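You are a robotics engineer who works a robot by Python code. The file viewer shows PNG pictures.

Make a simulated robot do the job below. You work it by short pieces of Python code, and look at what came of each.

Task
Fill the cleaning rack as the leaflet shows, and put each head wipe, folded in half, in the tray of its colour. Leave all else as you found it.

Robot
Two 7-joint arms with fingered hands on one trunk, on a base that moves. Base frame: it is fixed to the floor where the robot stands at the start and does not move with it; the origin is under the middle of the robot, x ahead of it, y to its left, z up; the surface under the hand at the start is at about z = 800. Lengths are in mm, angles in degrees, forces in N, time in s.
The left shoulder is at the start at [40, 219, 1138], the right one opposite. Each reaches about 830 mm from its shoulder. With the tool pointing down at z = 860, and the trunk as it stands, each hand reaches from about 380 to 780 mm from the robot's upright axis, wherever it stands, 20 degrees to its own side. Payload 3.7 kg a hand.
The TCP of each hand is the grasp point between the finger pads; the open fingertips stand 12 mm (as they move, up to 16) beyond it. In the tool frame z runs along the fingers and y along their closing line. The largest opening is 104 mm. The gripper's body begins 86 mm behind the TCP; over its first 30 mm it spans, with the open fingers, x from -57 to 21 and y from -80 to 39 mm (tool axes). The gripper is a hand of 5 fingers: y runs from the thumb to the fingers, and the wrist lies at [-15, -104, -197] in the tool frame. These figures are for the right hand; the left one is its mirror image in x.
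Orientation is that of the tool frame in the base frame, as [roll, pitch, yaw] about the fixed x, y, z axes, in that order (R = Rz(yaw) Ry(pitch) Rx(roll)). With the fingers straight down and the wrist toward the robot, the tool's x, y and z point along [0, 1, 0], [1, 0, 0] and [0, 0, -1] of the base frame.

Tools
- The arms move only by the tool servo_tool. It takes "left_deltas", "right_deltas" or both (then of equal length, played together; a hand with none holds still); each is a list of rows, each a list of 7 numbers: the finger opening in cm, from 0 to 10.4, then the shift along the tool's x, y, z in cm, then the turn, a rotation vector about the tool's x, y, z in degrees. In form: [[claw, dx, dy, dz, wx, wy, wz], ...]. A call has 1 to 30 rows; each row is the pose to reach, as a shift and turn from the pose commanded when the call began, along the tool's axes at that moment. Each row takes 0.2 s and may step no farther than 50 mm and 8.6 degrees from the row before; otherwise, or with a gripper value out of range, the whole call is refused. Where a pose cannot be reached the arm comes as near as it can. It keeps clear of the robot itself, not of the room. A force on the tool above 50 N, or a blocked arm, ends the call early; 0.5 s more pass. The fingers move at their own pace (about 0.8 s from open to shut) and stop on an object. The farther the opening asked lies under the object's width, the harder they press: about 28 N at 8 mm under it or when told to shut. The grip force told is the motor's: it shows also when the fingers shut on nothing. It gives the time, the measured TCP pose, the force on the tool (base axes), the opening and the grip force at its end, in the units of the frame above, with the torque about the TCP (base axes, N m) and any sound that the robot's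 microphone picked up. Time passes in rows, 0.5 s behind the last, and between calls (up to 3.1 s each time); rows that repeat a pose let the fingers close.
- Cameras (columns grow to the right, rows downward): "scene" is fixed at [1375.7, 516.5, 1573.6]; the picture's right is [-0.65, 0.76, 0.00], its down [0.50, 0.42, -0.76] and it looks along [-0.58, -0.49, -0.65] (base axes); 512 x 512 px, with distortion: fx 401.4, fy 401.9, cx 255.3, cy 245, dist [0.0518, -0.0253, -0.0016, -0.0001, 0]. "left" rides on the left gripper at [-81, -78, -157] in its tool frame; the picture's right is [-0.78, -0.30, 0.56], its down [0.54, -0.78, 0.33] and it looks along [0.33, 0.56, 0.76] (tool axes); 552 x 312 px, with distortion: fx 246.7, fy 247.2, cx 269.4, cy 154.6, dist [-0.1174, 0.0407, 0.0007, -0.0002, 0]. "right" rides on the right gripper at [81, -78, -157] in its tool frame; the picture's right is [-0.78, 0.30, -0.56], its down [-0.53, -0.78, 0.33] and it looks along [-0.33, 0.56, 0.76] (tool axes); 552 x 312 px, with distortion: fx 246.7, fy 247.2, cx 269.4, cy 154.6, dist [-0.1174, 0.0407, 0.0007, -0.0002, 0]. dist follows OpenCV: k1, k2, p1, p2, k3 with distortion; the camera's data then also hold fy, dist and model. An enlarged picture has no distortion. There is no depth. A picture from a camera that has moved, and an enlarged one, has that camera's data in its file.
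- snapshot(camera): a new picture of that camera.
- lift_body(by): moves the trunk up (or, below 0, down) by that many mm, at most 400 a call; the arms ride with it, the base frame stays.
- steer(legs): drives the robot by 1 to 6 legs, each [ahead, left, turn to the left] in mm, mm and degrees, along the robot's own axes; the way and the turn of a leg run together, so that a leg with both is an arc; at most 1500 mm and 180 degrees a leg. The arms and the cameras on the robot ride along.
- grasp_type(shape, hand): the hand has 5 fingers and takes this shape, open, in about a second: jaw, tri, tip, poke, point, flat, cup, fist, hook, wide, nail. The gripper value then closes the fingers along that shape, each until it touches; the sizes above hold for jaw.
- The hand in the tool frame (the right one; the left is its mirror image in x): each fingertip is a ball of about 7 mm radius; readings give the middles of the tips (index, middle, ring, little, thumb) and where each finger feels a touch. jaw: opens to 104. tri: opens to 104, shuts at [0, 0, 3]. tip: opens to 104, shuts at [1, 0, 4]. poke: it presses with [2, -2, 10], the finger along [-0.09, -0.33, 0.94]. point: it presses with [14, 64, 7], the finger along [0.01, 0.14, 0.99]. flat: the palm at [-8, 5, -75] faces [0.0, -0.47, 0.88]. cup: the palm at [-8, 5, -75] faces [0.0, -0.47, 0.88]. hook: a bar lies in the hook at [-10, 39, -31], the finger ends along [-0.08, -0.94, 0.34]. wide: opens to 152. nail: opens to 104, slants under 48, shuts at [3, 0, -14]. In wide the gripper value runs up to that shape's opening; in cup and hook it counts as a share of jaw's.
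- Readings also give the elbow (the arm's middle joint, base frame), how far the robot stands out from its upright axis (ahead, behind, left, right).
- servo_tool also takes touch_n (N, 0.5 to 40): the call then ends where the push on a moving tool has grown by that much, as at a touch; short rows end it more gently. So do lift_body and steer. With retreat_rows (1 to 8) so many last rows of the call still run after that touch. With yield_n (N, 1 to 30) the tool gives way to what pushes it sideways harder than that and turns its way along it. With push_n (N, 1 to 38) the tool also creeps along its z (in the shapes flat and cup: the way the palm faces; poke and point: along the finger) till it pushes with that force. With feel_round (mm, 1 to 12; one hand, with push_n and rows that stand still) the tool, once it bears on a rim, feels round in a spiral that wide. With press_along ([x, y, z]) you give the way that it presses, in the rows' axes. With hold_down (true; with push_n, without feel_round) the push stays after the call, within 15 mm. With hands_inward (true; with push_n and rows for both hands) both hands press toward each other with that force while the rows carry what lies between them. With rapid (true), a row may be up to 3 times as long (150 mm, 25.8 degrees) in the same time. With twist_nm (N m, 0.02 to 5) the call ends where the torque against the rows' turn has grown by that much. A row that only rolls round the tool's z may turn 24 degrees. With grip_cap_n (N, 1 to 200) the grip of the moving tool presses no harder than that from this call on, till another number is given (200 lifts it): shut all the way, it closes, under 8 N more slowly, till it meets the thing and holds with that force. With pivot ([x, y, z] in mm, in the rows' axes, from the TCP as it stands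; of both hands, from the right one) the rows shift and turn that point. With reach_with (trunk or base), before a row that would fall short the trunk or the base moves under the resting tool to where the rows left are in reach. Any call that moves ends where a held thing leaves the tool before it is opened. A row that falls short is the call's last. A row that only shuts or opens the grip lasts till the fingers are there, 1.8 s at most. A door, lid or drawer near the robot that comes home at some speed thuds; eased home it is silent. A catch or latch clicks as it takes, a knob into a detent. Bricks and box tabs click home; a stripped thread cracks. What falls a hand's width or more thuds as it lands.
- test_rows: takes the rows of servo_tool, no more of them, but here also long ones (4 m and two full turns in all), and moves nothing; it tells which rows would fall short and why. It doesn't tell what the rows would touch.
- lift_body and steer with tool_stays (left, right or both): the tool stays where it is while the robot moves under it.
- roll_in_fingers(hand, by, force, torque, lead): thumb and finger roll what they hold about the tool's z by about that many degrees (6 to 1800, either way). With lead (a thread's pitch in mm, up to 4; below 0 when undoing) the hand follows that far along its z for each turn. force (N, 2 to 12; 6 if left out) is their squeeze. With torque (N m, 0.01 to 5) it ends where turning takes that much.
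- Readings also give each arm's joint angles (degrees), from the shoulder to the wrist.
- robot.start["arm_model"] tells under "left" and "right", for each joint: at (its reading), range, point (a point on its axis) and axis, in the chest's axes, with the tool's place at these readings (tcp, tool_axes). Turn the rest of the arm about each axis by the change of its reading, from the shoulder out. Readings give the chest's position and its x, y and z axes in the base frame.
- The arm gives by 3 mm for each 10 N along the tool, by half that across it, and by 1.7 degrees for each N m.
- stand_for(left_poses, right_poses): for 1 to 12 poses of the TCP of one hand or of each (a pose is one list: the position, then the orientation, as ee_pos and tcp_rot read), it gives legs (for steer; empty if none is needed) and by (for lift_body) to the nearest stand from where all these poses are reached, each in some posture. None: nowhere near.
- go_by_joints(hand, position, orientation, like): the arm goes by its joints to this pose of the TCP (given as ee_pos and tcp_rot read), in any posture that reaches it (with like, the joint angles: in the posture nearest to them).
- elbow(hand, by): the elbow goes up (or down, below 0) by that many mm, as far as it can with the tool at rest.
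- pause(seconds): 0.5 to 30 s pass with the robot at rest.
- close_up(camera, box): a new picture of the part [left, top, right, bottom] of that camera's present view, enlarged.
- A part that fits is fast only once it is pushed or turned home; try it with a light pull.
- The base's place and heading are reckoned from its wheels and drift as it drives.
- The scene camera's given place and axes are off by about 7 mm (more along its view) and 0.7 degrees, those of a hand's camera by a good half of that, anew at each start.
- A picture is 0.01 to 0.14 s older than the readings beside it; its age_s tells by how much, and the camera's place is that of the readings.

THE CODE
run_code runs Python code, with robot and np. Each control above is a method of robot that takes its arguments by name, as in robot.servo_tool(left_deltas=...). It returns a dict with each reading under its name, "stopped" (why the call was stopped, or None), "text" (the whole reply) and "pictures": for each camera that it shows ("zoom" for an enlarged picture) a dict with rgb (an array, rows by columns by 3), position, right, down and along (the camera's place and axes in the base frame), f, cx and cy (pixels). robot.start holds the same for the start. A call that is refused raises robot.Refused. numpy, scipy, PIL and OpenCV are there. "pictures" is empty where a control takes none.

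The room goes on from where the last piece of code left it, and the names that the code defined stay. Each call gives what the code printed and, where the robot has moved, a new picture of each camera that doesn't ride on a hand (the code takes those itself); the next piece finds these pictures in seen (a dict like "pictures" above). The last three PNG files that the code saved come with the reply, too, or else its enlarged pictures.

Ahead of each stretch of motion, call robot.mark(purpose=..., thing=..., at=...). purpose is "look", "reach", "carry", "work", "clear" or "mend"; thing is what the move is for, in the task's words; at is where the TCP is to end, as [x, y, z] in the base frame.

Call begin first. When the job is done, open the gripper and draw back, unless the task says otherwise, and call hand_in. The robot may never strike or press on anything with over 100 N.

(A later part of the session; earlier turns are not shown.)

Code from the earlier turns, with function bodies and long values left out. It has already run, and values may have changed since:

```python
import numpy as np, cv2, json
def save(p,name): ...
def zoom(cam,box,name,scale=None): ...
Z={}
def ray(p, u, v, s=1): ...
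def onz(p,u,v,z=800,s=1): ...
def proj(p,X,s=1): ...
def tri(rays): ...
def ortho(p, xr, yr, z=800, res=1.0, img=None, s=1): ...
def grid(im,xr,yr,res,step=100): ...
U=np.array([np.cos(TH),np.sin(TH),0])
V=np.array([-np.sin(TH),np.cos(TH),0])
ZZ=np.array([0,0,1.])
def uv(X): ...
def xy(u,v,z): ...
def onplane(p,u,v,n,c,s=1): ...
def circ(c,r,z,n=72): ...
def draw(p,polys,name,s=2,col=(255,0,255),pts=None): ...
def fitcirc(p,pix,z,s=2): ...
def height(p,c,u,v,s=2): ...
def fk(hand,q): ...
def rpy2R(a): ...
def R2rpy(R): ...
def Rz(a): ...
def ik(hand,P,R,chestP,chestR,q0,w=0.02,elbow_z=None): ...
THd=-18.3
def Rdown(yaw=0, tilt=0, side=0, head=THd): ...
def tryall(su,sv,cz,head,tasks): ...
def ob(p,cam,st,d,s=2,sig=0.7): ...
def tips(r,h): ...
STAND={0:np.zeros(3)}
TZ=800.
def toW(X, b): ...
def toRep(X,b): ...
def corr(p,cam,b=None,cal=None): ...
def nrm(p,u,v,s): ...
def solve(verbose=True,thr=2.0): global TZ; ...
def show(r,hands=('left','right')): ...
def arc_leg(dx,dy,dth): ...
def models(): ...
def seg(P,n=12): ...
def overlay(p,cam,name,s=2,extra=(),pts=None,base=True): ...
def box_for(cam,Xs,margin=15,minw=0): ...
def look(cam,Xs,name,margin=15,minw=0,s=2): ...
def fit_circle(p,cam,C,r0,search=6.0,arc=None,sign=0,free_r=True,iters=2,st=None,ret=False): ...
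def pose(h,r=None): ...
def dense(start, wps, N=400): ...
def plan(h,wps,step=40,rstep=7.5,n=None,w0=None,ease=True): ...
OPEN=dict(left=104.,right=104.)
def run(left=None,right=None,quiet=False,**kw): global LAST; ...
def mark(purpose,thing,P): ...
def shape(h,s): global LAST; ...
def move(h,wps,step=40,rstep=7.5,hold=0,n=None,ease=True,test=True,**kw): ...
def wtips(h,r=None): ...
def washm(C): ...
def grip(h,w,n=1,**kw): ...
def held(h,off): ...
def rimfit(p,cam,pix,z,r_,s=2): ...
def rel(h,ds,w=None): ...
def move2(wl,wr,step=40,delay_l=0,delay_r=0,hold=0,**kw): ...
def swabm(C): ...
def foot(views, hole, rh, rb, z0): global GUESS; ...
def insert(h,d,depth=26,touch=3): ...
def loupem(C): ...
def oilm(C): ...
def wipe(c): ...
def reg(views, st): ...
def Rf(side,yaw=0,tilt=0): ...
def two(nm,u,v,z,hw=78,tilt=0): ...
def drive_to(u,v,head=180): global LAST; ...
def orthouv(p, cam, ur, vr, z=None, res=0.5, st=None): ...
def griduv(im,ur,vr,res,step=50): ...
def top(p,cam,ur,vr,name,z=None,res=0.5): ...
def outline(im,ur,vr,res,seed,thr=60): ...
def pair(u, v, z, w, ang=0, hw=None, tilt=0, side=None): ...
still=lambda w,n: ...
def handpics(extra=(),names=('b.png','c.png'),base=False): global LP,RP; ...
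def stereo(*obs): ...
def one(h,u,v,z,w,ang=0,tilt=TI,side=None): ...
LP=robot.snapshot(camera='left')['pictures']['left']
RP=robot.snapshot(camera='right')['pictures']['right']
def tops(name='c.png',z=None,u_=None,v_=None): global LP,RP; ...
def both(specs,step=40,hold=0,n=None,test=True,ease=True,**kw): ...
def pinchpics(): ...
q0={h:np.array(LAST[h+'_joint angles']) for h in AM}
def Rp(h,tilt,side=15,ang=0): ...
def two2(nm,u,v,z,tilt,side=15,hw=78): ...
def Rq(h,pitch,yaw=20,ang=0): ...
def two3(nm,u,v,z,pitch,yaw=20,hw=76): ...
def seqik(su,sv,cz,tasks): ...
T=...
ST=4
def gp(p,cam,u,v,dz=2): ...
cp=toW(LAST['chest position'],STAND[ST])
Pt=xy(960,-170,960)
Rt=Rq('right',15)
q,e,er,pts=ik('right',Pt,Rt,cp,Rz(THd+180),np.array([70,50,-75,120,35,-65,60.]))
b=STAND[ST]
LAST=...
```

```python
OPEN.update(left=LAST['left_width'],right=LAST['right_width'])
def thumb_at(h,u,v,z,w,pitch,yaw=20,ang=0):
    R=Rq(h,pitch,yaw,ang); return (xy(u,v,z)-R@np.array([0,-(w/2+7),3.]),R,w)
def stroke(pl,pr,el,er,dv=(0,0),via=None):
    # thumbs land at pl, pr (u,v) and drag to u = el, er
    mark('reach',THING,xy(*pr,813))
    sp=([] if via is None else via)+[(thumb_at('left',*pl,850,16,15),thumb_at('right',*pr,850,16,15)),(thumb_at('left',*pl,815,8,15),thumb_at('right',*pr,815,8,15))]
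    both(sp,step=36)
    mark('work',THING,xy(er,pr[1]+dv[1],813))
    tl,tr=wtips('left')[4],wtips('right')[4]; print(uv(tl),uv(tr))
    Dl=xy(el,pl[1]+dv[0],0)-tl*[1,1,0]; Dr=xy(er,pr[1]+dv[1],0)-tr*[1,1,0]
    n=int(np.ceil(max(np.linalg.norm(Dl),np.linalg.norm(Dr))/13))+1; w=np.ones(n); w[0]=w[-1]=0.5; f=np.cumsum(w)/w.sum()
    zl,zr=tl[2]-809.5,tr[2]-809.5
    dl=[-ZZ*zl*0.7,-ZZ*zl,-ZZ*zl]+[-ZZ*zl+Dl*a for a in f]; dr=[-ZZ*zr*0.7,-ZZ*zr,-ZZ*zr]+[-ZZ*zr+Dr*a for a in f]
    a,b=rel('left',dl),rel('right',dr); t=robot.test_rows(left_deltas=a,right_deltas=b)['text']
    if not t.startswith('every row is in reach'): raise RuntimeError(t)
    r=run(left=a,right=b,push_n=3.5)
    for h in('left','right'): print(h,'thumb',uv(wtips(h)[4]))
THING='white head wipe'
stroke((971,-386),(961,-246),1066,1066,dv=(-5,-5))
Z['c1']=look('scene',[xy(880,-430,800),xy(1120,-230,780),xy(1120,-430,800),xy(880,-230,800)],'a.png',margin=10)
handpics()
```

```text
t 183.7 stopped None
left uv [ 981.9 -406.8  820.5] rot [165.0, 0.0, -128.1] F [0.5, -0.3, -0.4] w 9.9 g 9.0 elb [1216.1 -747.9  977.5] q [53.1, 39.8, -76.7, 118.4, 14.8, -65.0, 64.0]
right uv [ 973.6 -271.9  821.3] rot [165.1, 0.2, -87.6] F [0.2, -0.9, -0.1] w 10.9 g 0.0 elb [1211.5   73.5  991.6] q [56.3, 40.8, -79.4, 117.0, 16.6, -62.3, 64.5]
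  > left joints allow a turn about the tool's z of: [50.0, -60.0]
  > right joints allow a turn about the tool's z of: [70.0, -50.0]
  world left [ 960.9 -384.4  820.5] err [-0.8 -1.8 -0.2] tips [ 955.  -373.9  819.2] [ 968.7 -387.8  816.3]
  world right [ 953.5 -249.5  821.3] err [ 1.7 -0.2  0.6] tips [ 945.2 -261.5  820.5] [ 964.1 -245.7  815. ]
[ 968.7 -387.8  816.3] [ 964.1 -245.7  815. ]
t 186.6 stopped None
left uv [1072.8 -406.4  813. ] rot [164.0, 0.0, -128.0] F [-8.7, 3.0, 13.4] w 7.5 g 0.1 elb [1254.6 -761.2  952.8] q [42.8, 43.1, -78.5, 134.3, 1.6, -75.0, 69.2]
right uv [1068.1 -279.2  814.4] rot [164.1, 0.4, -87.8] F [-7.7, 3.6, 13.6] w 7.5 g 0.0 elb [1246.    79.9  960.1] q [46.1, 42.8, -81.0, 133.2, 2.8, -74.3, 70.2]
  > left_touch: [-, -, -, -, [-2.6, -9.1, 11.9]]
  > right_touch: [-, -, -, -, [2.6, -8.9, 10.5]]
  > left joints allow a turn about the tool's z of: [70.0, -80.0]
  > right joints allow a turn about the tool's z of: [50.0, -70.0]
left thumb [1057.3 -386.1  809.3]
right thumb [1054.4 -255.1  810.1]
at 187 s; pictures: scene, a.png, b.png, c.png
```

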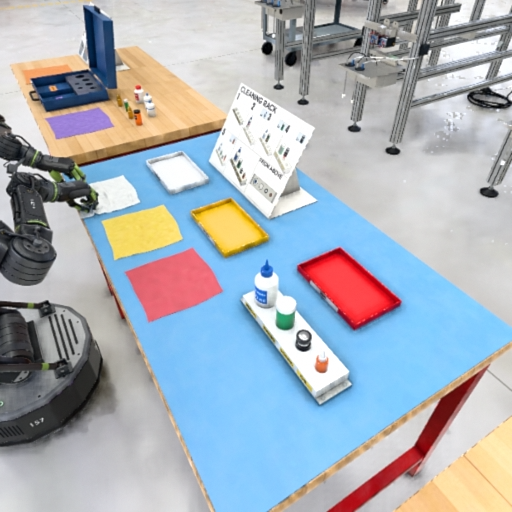

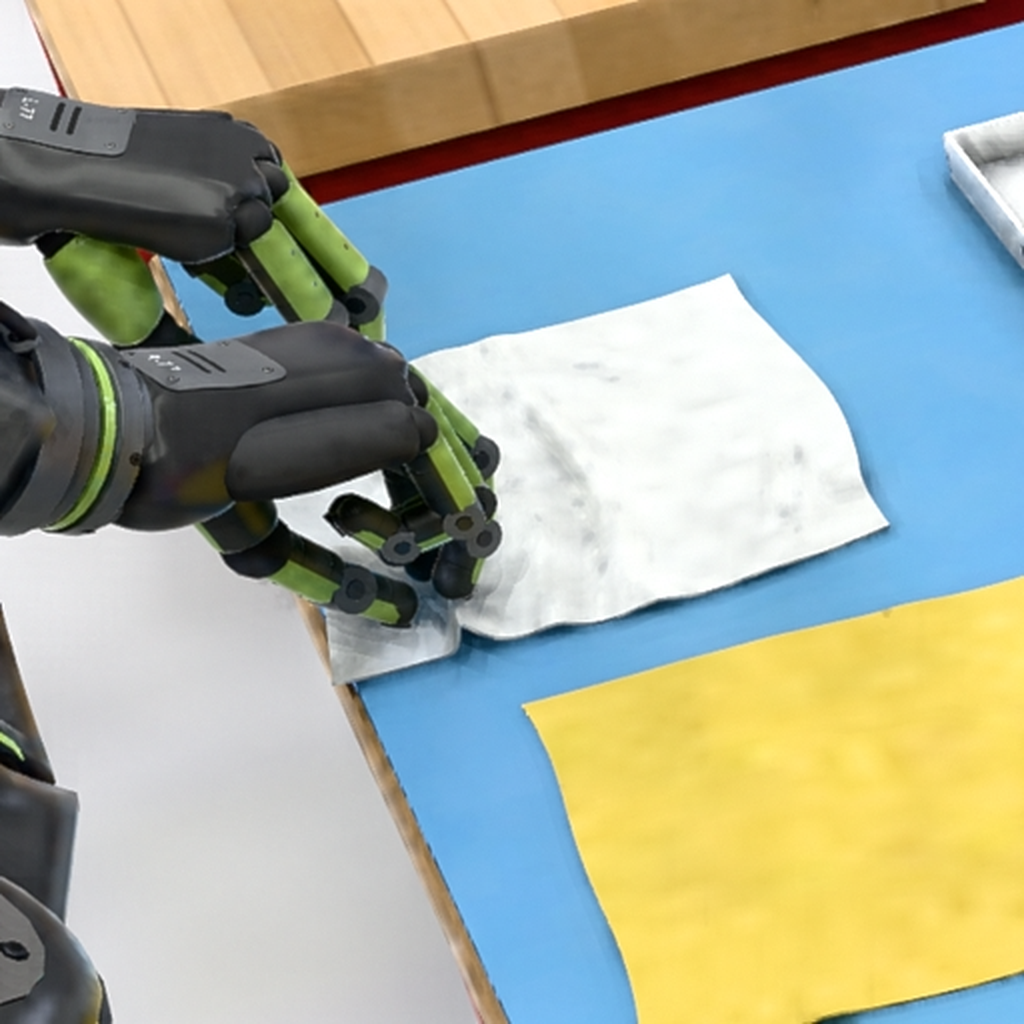

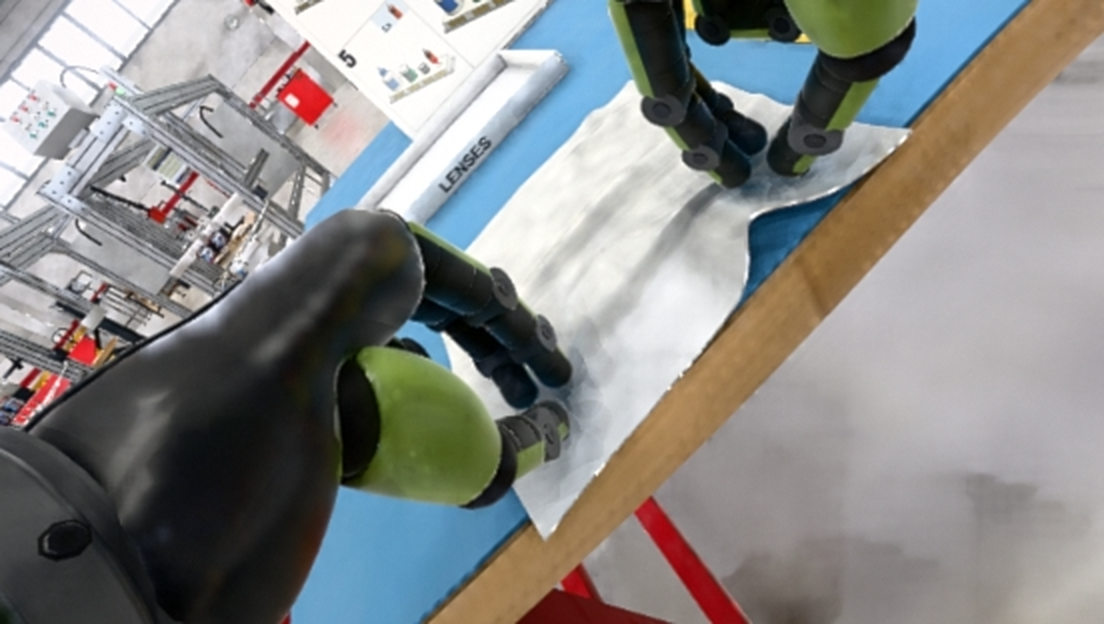

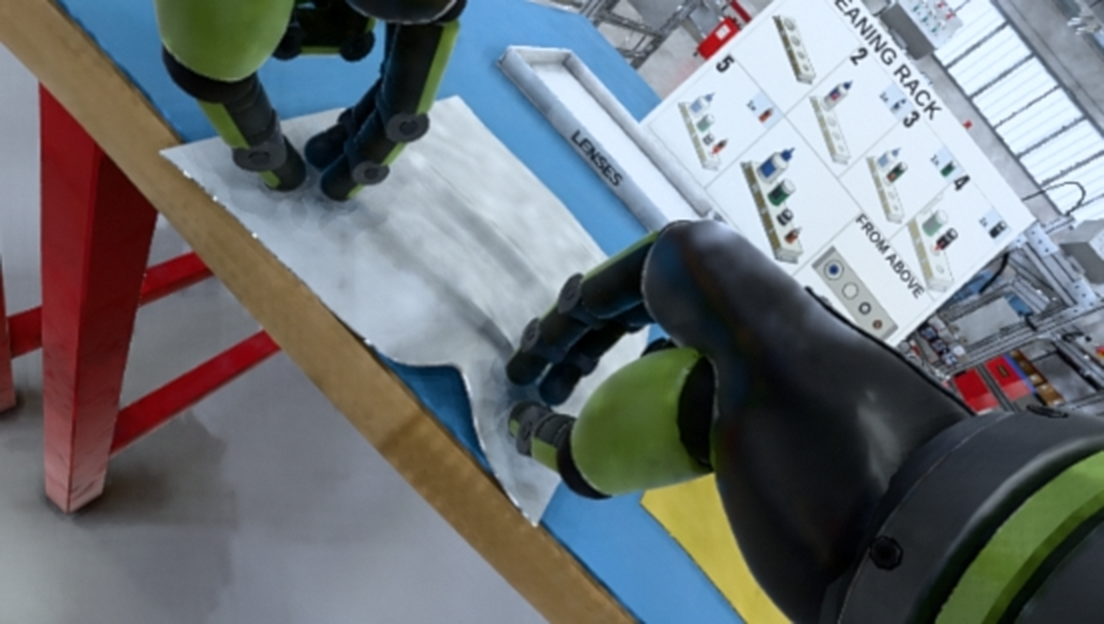

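```python
print('near left',stereo((LP,'left',546,540),(RP,'right',160,152)))
print('near right',stereo((LP,'left',911,130),(RP,'right',535,526),(Z['c1'],'scene',333,685)))
print('arch',stereo((LP,'left',750,214),(RP,'right',461,367)))
print('far',gp(Z['c1'],'scene',728,274),gp(Z['c1'],'scene',889,525))
print('table edge',[gp(LP,'left',*w,0) for w in [(420,622),(525,520),(915,125),(1030,2)]],[gp(RP,'right',*w,0) for w in [(60,20),(180,138),(545,522),(640,622)]])
```

```text
near left (array([1090.2, -411.1,  803. ]), [0.8, 0.8])
near right (array([1084. , -228.1,  802.9]), [0.6, 1.4, 1.9])
arch (array([1072.5, -288. ,  821.4]), [0.4, 0.4])
far [ 893.2 -415.1  801.4] [ 896.8 -220.4  801.4]
table edge [array([1076.2, -474.4,  799.4]), array([1076.2, -416.4,  799.4]), array([1080.4, -222.3,  799.4]), array([1079.6, -164.7,  799.4])] [array([1079.4, -477.5,  799.4]), array([1076.3, -418.9,  799.4]), array([1075.3, -223.8,  799.4]), array([1077.5, -168.1,  799.4])]
at 187 s; pictures: none, as the robot has not moved
```

```python
dl=[ZZ*3.5-U*4,ZZ*3.5+U*0-V*0,ZZ*3.5+U*3-V*1,ZZ*3.5+U*4-V*1]
dr=[ZZ*3.5-U*4,ZZ*3.5+U*1+V*3,ZZ*3.5+U*6+V*6,ZZ*3.5+U*8+V*7]
r=run(left=rel('left',dl[1:]),right=rel('right',dr[1:]))
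for h in('left','right'): print(h,'thumb',uv(wtips(h)[4]))
handpics()
```

```text
t 187.8 stopped None
left uv [1077.9 -407.8  818.1] rot [164.1, 0.1, -128.0] F [-5.6, 4.8, 13.3] w 10.3 g 0.2 elb [1257.1 -763.6  953.1] q [42.9, 43.3, -78.2, 135.4, 2.2, -76.0, 69.0]
right uv [1076.6 -273.7  817.3] rot [164.2, 0.0, -87.7] F [-8.1, -1.2, 13.8] w 9.9 g 0.0 elb [1252.9   86.7  960.8] q [45.5, 44.4, -80.8, 135.3, 2.7, -74.5, 70.5]
  > left_touch: [-, -, -, -, [-5.9, -18.5, 12.2]]
  > right_touch: [-, -, -, -, [6.9, -16.5, 13.1]]
  > left joints allow a turn about the tool's z of: [300.0, -70.0]
  > right joints allow a turn about the tool's z of: [80.0, -70.0]
left thumb [1070.5 -389.4  810.1]
right thumb [1069.  -250.4  810.4]
at 188 s; pictures: scene, b.png, c.png
```

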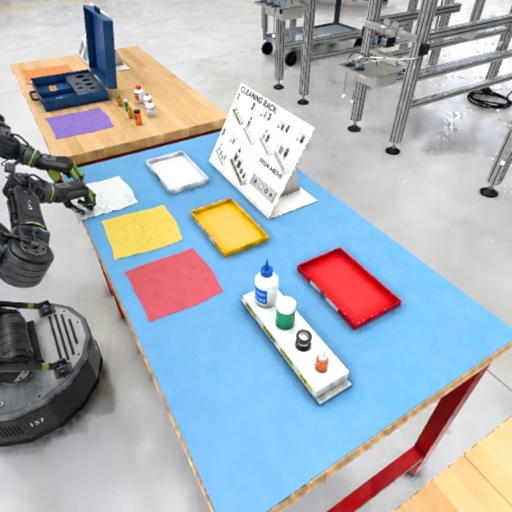

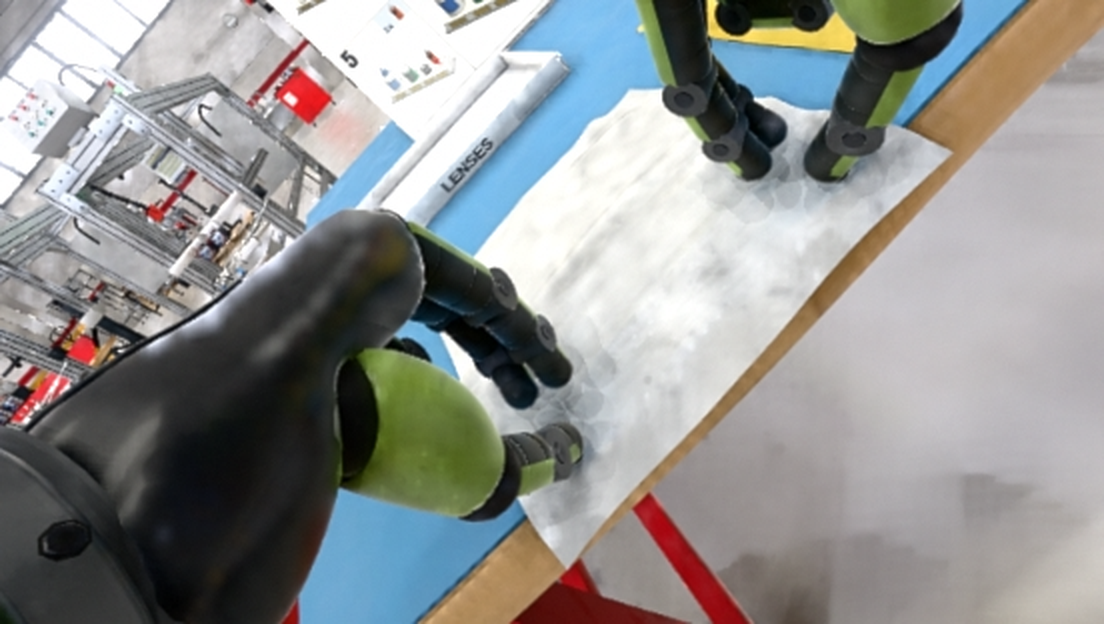

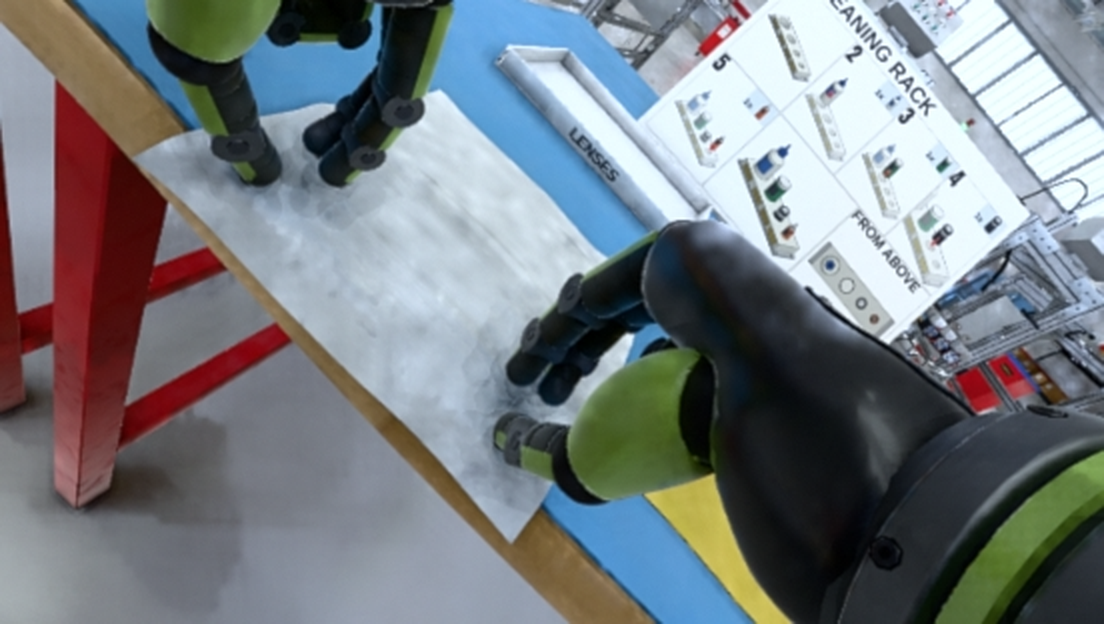

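```python
cl,_=stereo((LP,'left',566,569),(RP,'right',132,160)); cr,_=stereo((LP,'left',952,152),(RP,'right',512,543)); print(cl,cr)
def hold(u,v,z,w,pitch,hw,yaw=20,ang=0):
    C=xy(u,v,z); d=Rz(ang)@V
    return (C-d*hw,Rq('left',pitch,yaw,ang),w),(C+d*hw,Rq('right',pitch,yaw,ang),w)
VC=(cl[1]+cr[1])/2; HW=(cr[1]-cl[1])/2-22; print(VC,HW)
mark('reach',THING,xy(1089,VC+HW,806))
(Pl,Rl),(Pr,Rr)=pose('left'),pose('right')
sp=[((Pl+ZZ*18,Rl,12),(Pr+ZZ*18,Rr,12)),hold(1095,VC,845,22,32,HW+3),hold(1124,VC,822,24,46,HW+2),hold(1124,VC,805,24,50,HW)]
both(sp+[hold(1089,VC,805,24,50,HW)],step=24,test='only')
r=both(sp,step=24)
Z['c1']=look('scene',[xy(1000,-430,800),xy(1150,-230,780),xy(1150,-430,800),xy(1000,-230,800)],'a.png',margin=10)
handpics()
```

```text
[1095.1 -421.7  786.1] [1092.3 -220.1  789. ]
-320.8908765073637 78.75989472431162
9 every row is in reach
left fingertips at the last pose, as now bent (base frame): [[922.0, -738.0, 802.0], [912.0, -751.0, 802.0], [946.0, -798.0, 827.0], [944.0, -811.0, 831.0], [932.0, -754.0, 782.0]]
right fingertips at the last pose, as now bent (base frame): [[966.0, -607.0, 803.0], [965.0, -590.0, 803.0], [1021.0, -572.0, 828.0], [1026.0, -561.0, 832.0], [983.0, -601.0, 784.0]]
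Traceback (most recent call last):
  File "code76", line 11, in <module>
    r=both(sp,step=24)
  File "code66", line 9, in both
    if not t.startswith('every row is in reach'): raise RuntimeError('TEST: '+t)
                                                  ^^^^^^^^^^^^^^^^^^^^^^^^^^^^^^
RuntimeError: TEST: left hand would fall short: row 4 (row 4: joint 4 at its end (1 is at the shoulder); short by 7.0 mm and 2.0 degrees; another posture of the arm reaches the last pose; with reach_with the robot looks for a place from which the rows are in reach)
right hand would fall short: row 4 (row 4: joint 4 at its end (1 is at the shoulder); short by 7.0 mm and 2.0 degrees; another posture of the arm reaches the last pose; with reach_with the robot looks for a place from which the rows are in reach)
left fingertips at the last pose, as now bent (base frame): [[956.0, -749.0, 803.0], [945.0, -762.0, 803.0], [980.0, -809.0, 828.0], [978.0, -822.0, 832.0], [965.0, -765.0, 782.0]]
right fingertips at the last pose, as now bent (base frame): [[999.0, -618.0, 803.0], [998.0, -601.0, 803.0], [1054.0, -583.0, 828.0], [1060.0, -571.0, 832.0], [1016.0, -612.0, 785.0]]
at 188 s; pictures: scene
```

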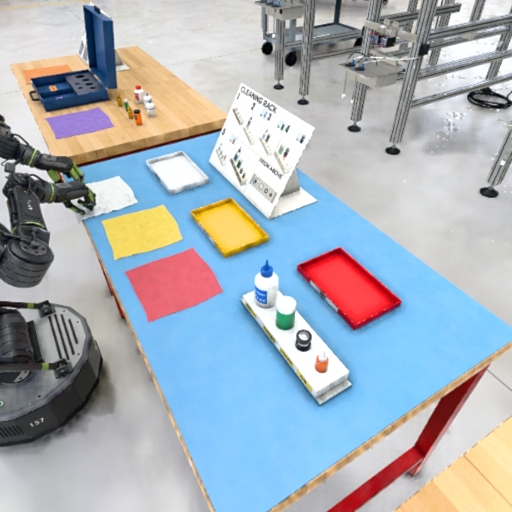

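```python
LAST=robot.lift_body(by=22); show(LAST)
def th2(u,z,w,pitch,hw=None,vc=None,du=0):
    hw=HW if hw is None else hw; vc=VC if vc is None else vc
    return thumb_at('left',u+du,vc-hw-2,z,w,pitch),thumb_at('right',u-du,vc+hw+2,z,w,pitch)
HW=77
sp=[th2(1100,822,20,28),th2(1117,797,30,42),th2(1113,775,34,50)]
both(sp+[th2(1087,775,34,50),th2(1088,799,34,50)],step=22,test='only')
r=both(sp,step=22)
Z['c1']=look('scene',[xy(1000,-430,800),xy(1150,-230,780),xy(1150,-430,800),xy(1000,-230,800)],'a.png',margin=10)
handpics()
```

```text
t 188.7 stopped None
left uv [1081.8 -408.5  831.9] rot [165.0, -0.1, -128.1] F [0.0, 0.8, -0.4] w 7.9 g 0.1 elb [1257.7 -764.4  972.3] q [42.6, 43.5, -79.1, 135.2, 1.9, -75.8, 69.3]
right uv [1081.6 -271.2  831.5] rot [165.1, 0.3, -87.7] F [0.7, 0.2, -0.1] w 8.6 g 0.0 elb [1253.6   88.3  986. ] q [45.6, 44.6, -81.9, 135.0, 2.7, -74.3, 70.8]
9 every row is in reach
left fingertips at the last pose, as now bent (base frame): [[907.0, -728.0, 825.0], [897.0, -741.0, 825.0], [932.0, -789.0, 849.0], [930.0, -801.0, 852.0], [915.0, -744.0, 807.0]]
right fingertips at the last pose, as now bent (base frame): [[945.0, -607.0, 825.0], [945.0, -590.0, 824.0], [1001.0, -572.0, 849.0], [1007.0, -561.0, 852.0], [961.0, -599.0, 807.0]]
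t 191.3 stopped None
left uv [1121.3 -416.7  795.7] rot [130.0, 0.0, -127.7] F [0.6, -0.1, 0.2] w 32.5 g 0.1 elb [1358.1 -779.3  934.3] q [17.7, 47.4, -89.1, 122.1, -74.5, -65.1, 104.5]
right uv [1118.9 -267.7  795.1] rot [130.4, -0.2, -87.9] F [0.6, 0.1, -0.8] w 32.4 g 0.0 elb [1346.1   99.6  938.6] q [20.3, 47.5, -91.4, 122.3, -73.1, -65.5, 104.8]
  > left joints allow a turn about the tool's z of: [270.0, -160.0]
  > right joints allow a turn about the tool's z of: [160.0, -270.0]
  world left [1100.2 -395.2  795.7] err [-0.5  0.2  0.4] tips [1085.8 -380.2  811.7] [1113.8 -399.9  775.4]
  world right [1098.8 -246.2  795.1] err [-1.8  0.2 -0.2] tips [1083.6 -259.5  810.5] [1112.2 -241.6  774.5]
at 191 s; pictures: scene, a.png, b.png, c.png
```

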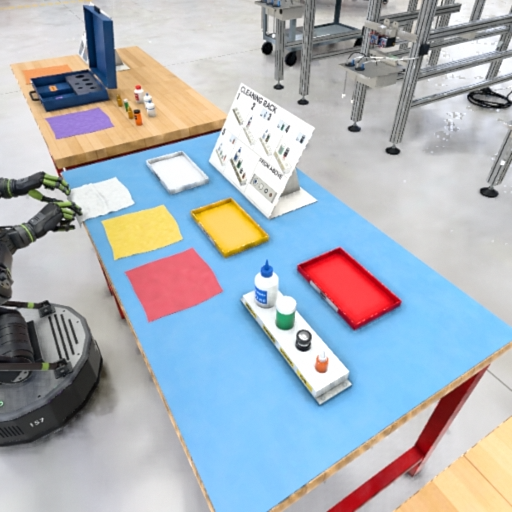

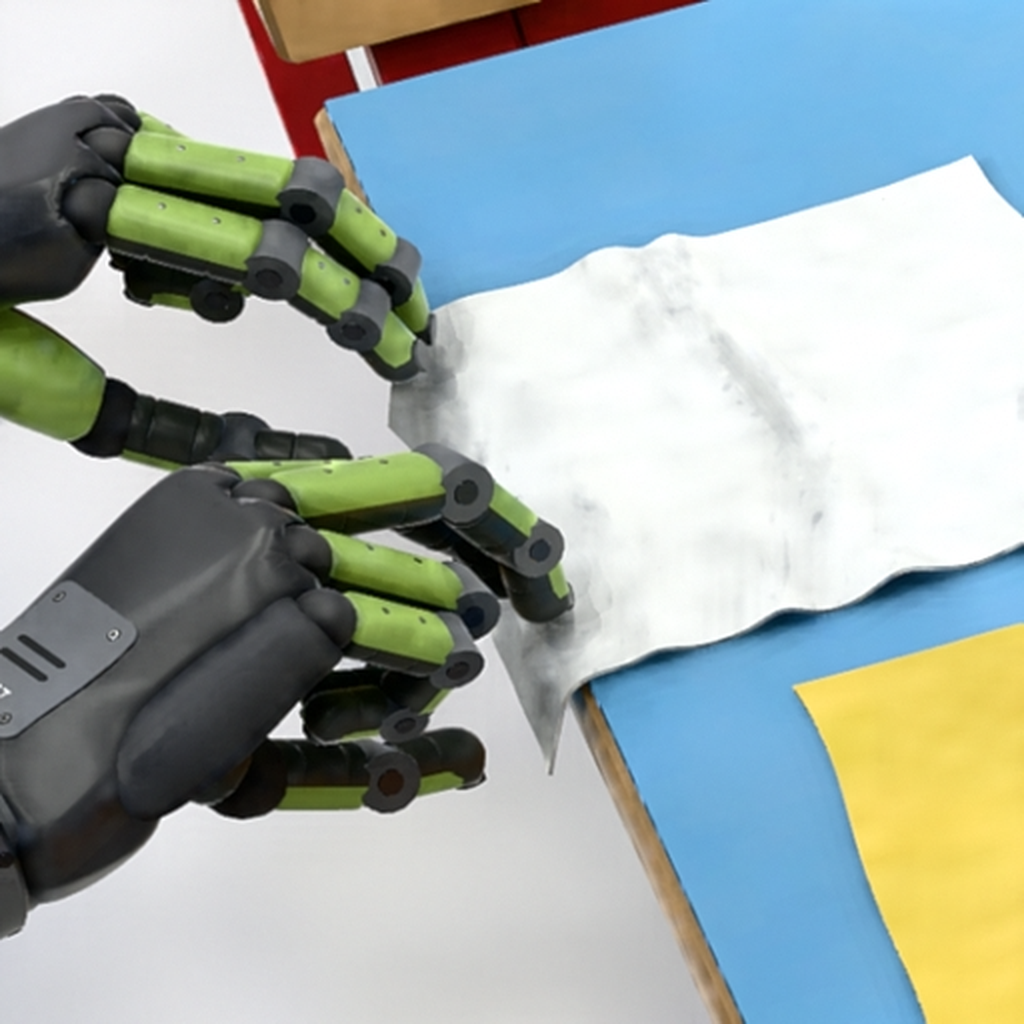

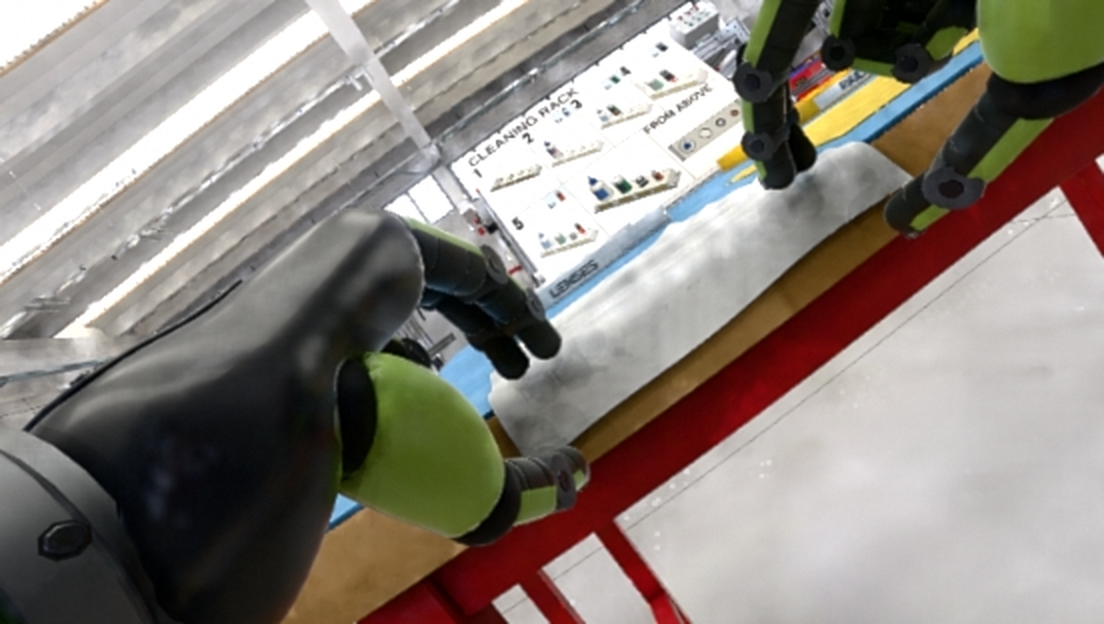

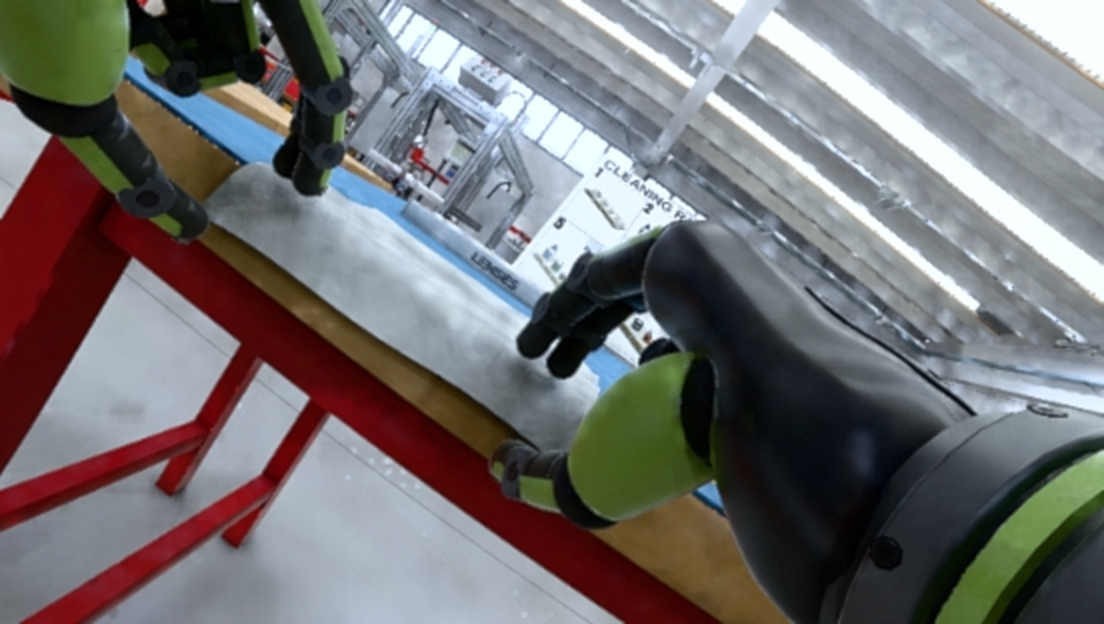

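```python
print('right corner',stereo((LP,'left',914,178),(Z['c1'],'scene',551,774)))
print('left corner',stereo((RP,'right',203,204),(Z['c1'],'scene',389,425)))
for v_ in (-400,-330,-245):
    pass
ql=corr(LP,'left',STAND[ST]); qr=corr(RP,'right',STAND[ST])
for u_ in (1088,1093): print(u_,'edge L',[uv(onplane(ql,*w,U,u_,2)) for w in [(575,440),(690,355),(800,260),(880,205)]],'edge R',[uv(onplane(qr,*w,U,u_,2)) for w in [(230,232),(330,303),(440,378),(535,447)]])
print('table edge z',[uv(onplane(ql,*w,U,1077,2)) for w in [(335,527),(490,416),(870,138),(980,62)]],[uv(onplane(qr,*w,U,1077,2)) for w in [(130,75),(238,162),(700,492)]])
```

```text
right corner (array([1095.3, -215.9,  776.9]), [0.3, 0.3])
left corner (array([1096.5, -408.9,  776.2]), [2.5, 2.5])
1088 edge L [array([1088. , -392.8,  771.5]), array([1088. , -334.8,  772.1]), array([1088. , -274. ,  776.5]), array([1088. , -230.2,  774.5])] edge R [array([1088. , -398.5,  772.9]), array([1088. , -342.2,  774.7]), array([1088. , -284.8,  776.9]), array([1088. , -235.2,  776.7])]
1093 edge L [array([1093. , -392.3,  773.2]), array([1093. , -335.9,  773.7]), array([1093. , -276.6,  778. ]), array([1093. , -233.9,  776. ])] edge R [array([1093. , -395.3,  774.5]), array([1093. , -340.4,  776.3]), array([1093. , -284.3,  778.5]), array([1093. , -236. ,  778.3])]
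table edge z [array([1077. , -501.5,  797.1]), array([1077. , -416.9,  797.7]), array([1077. , -208.8,  798.2]), array([1077. , -142.4,  796.5])] [array([1077. , -492.8,  800.9]), array([1077. , -421.1,  798.1]), array([1077. , -161.3,  799.9])]
at 191 s; pictures: none, as the robot has not moved
```

```python
VC=-314; HW=75
mark('reach',THING,thumb_at('right',1094,VC+HW+2,798,0,50)[0])
sp=[th2(1110,763,50,50),th2(1090,761,50,50),th2(1088,772,50,50),th2(1089,790,50,50),th2(1093,796,30,50)]
r=both(sp,step=14)
Z['c1']=look('scene',[xy(1000,-430,800),xy(1150,-230,780),xy(1150,-430,800),xy(1000,-230,800)],'a.png',margin=10)
handpics()
```

```text
t 193.9 stopped None
left uv [1103.9 -408.3  814.5] rot [129.9, 0.1, -128.1] F [0.1, 0.5, 0.6] w 28.8 g 0.0 elb [1345.4 -777.   934. ] q [19.5, 47.0, -86.2, 124.5, -69.5, -62.8, 100.5]
right uv [1104.4 -263.2  813.9] rot [129.7, 0.0, -88.1] F [0.7, 0.1, -0.2] w 29.7 g 0.0 elb [1339.   105.2  944.1] q [21.6, 49.0, -88.8, 124.5, -70.5, -63.4, 103.4]
  > left joints allow a turn about the tool's z of: [280.0, -140.0]
  > right joints allow a turn about the tool's z of: [150.0, -280.0]
  world left [1082.9 -386.7  814.5] err [ 1.1  0.2 -0.3] tips [1070.7 -372.3  828.9] [1094.5 -391.   795.6]
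  world right [1084.3 -241.6  813.9] err [ 2.4 -0.6 -0.9] tips [1070.8 -255.3  828.1] [1095.6 -237.5  794.2]
at 194 s; pictures: scene, a.png, b.png, c.png
```

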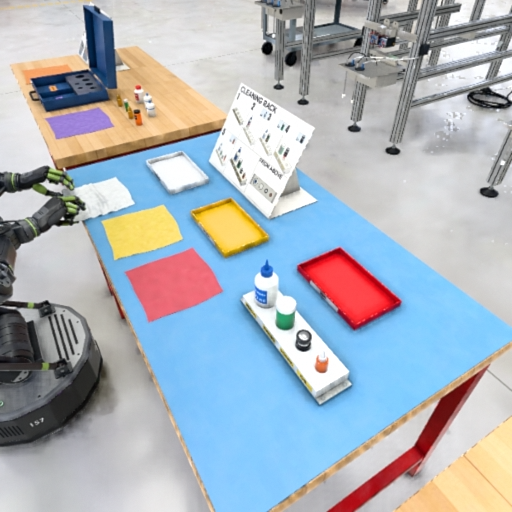

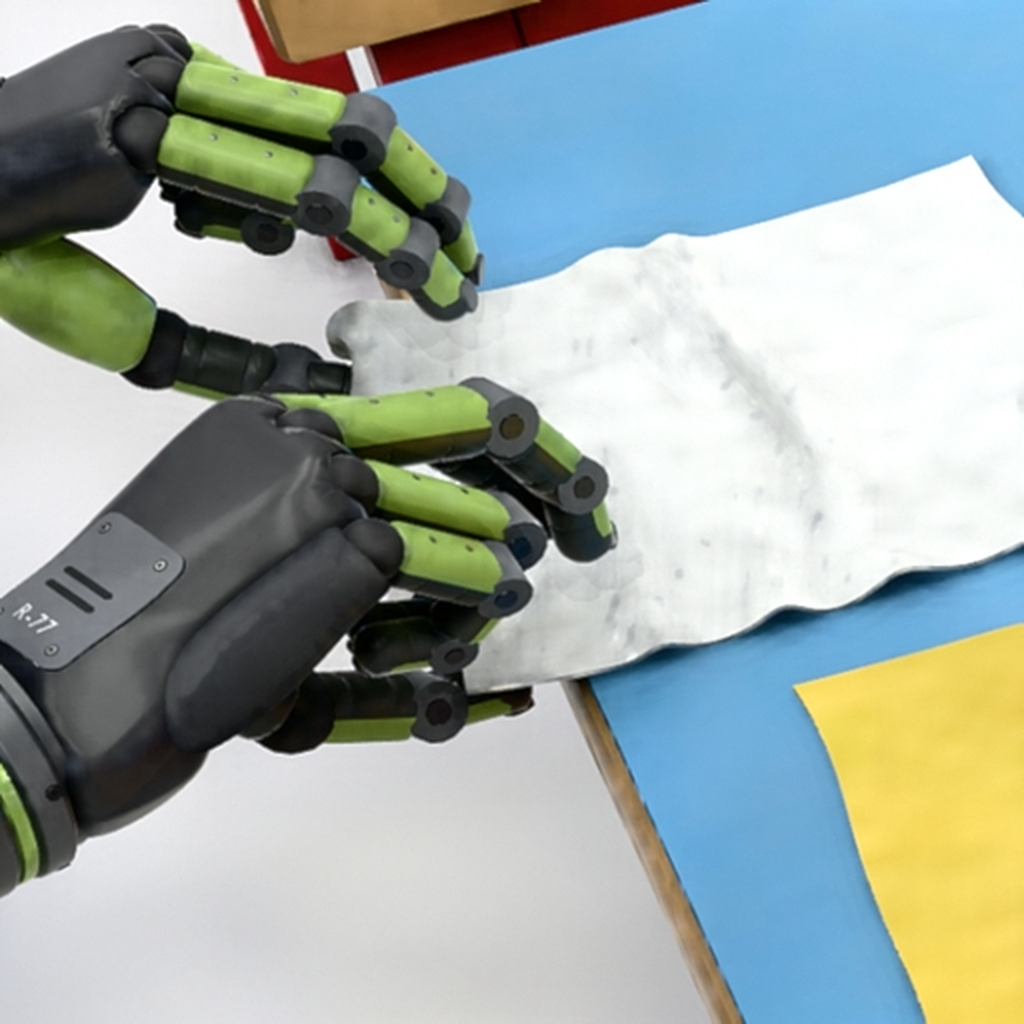

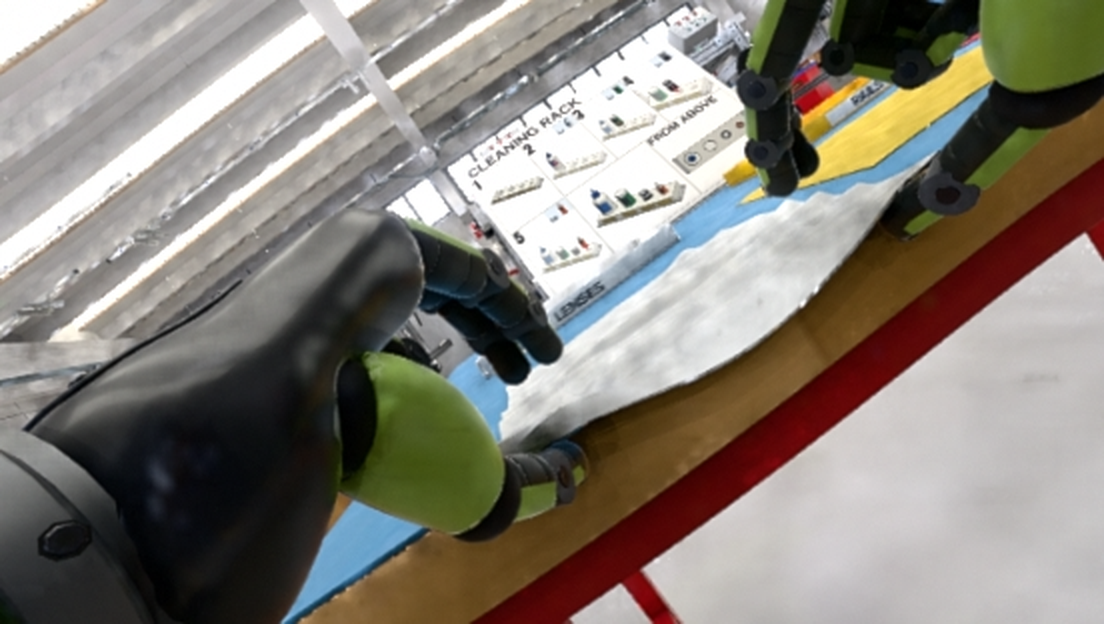

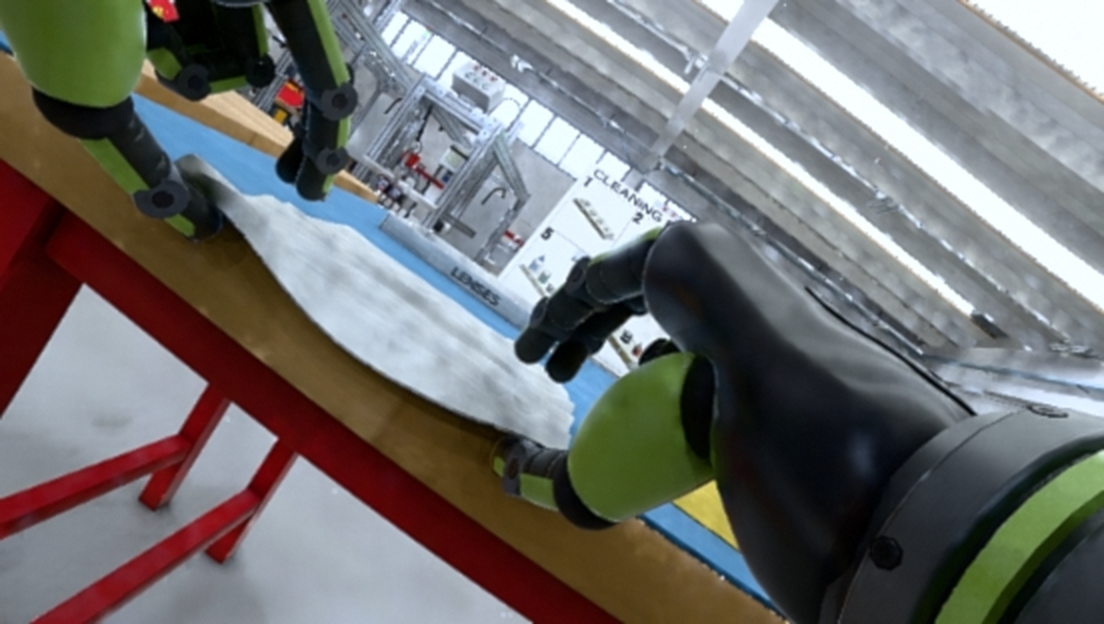

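```python
r=both([th2(1094.5,798,15,50),th2(1094.5,800,0,50)],n=3,ease=False,hold=3)
print(r['left_fingertips'],r['right_fingertips'])
mark('carry',THING,xy(778,-250,1000))
ds=[ZZ*5,ZZ*15-U*3,ZZ*30-U*10,ZZ*42-U*18]
r=run(left=rel('left',[d+V*1 for d in ds]),right=rel('right',[d-V*1 for d in ds]))
print(r['left_fingertips'],r['right_fingertips'])
Z['c1']=look('scene',[xy(900,-430,800),xy(1150,-230,780),xy(1150,-430,850),xy(900,-230,800)],'a.png',margin=10)
handpics()
```

```text
t 195.5 stopped None
left uv [1113.2 -411.4  808.5] rot [129.9, 0.1, -128.1] F [0.1, 0.4, 0.4] w 0.0 g 2.9 elb [1351.6 -781.   935.9] q [19.1, 47.4, -88.1, 123.9, -71.8, -64.1, 102.3]
right uv [1111.1 -258.3  807.8] rot [129.9, 0.2, -88.0] F [-0.9, -0.4, 0.5] w 0.0 g 19.1 elb [1344.4  107.5  946.8] q [21.9, 49.7, -91.0, 124.3, -71.8, -64.7, 104.5]
  > left_mean force: [0.12, -0.11, -0.01]
  > right_mean force: [0.22, -0.17, -0.1]
  > left joints allow a turn about the tool's z of: [280.0, -150.0]
  > right joints allow a turn about the tool's z of: [160.0, -270.0]
  world left [1092.2 -389.8  808.5] err [-0.3  0.4  1.2] tips [1091.  -379.8  808.4] [1094.7 -390.7  799.5]
  world right [1091.  -236.7  807.8] err [-1.4  1.   0.5] tips [1090.2 -248.9  807.3] [1092.6 -236.7  797.2]
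[[-9.0, 2.8, 3.6], [8.4, 3.9, 5.5], [25.5, -7.8, -54.7], [36.7, -7.7, -61.2], [0.0, -8.6, 3.7]] [[11.1, 2.8, 4.1], [-8.7, 3.7, 6.4], [-25.5, -6.5, -55.3], [-36.4, -7.8, -60.8], [0.5, -9.1, 5.7]]
t 197.7 stopped None
left uv [1094.2 -411.6  848.4] rot [129.9, 0.1, -128.1] F [0.0, -0.2, 0.6] w 0.0 g 28.8 elb [1339.2 -784.9  945.1] q [22.3, 48.8, -84.7, 130.3, -63.5, -63.0, 95.6]
right uv [1093.1 -260.3  849.5] rot [130.0, 0.2, -87.9] F [-0.2, -1.0, 0.2] w 0.0 g 28.0 elb [1331.5  115.   960. ] q [25.1, 51.3, -87.5, 131.1, -63.4, -63.5, 97.7]
  > left joints allow a turn about the tool's z of: [210.0, -130.0]
  > right joints allow a turn about the tool's z of: [130.0, -220.0]
[[-9.0, 2.4, 3.6], [8.6, 1.3, 4.6], [25.0, -3.8, -65.8], [36.2, -6.3, -70.3], [0.1, -4.5, 3.5]] [[8.1, 0.1, 3.2], [-7.6, 2.5, 5.1], [-25.4, -4.4, -67.1], [-37.1, -5.0, -71.0], [-0.2, -5.2, 2.7]]
at 200 s; pictures: scene, a.png, b.png, c.png
```

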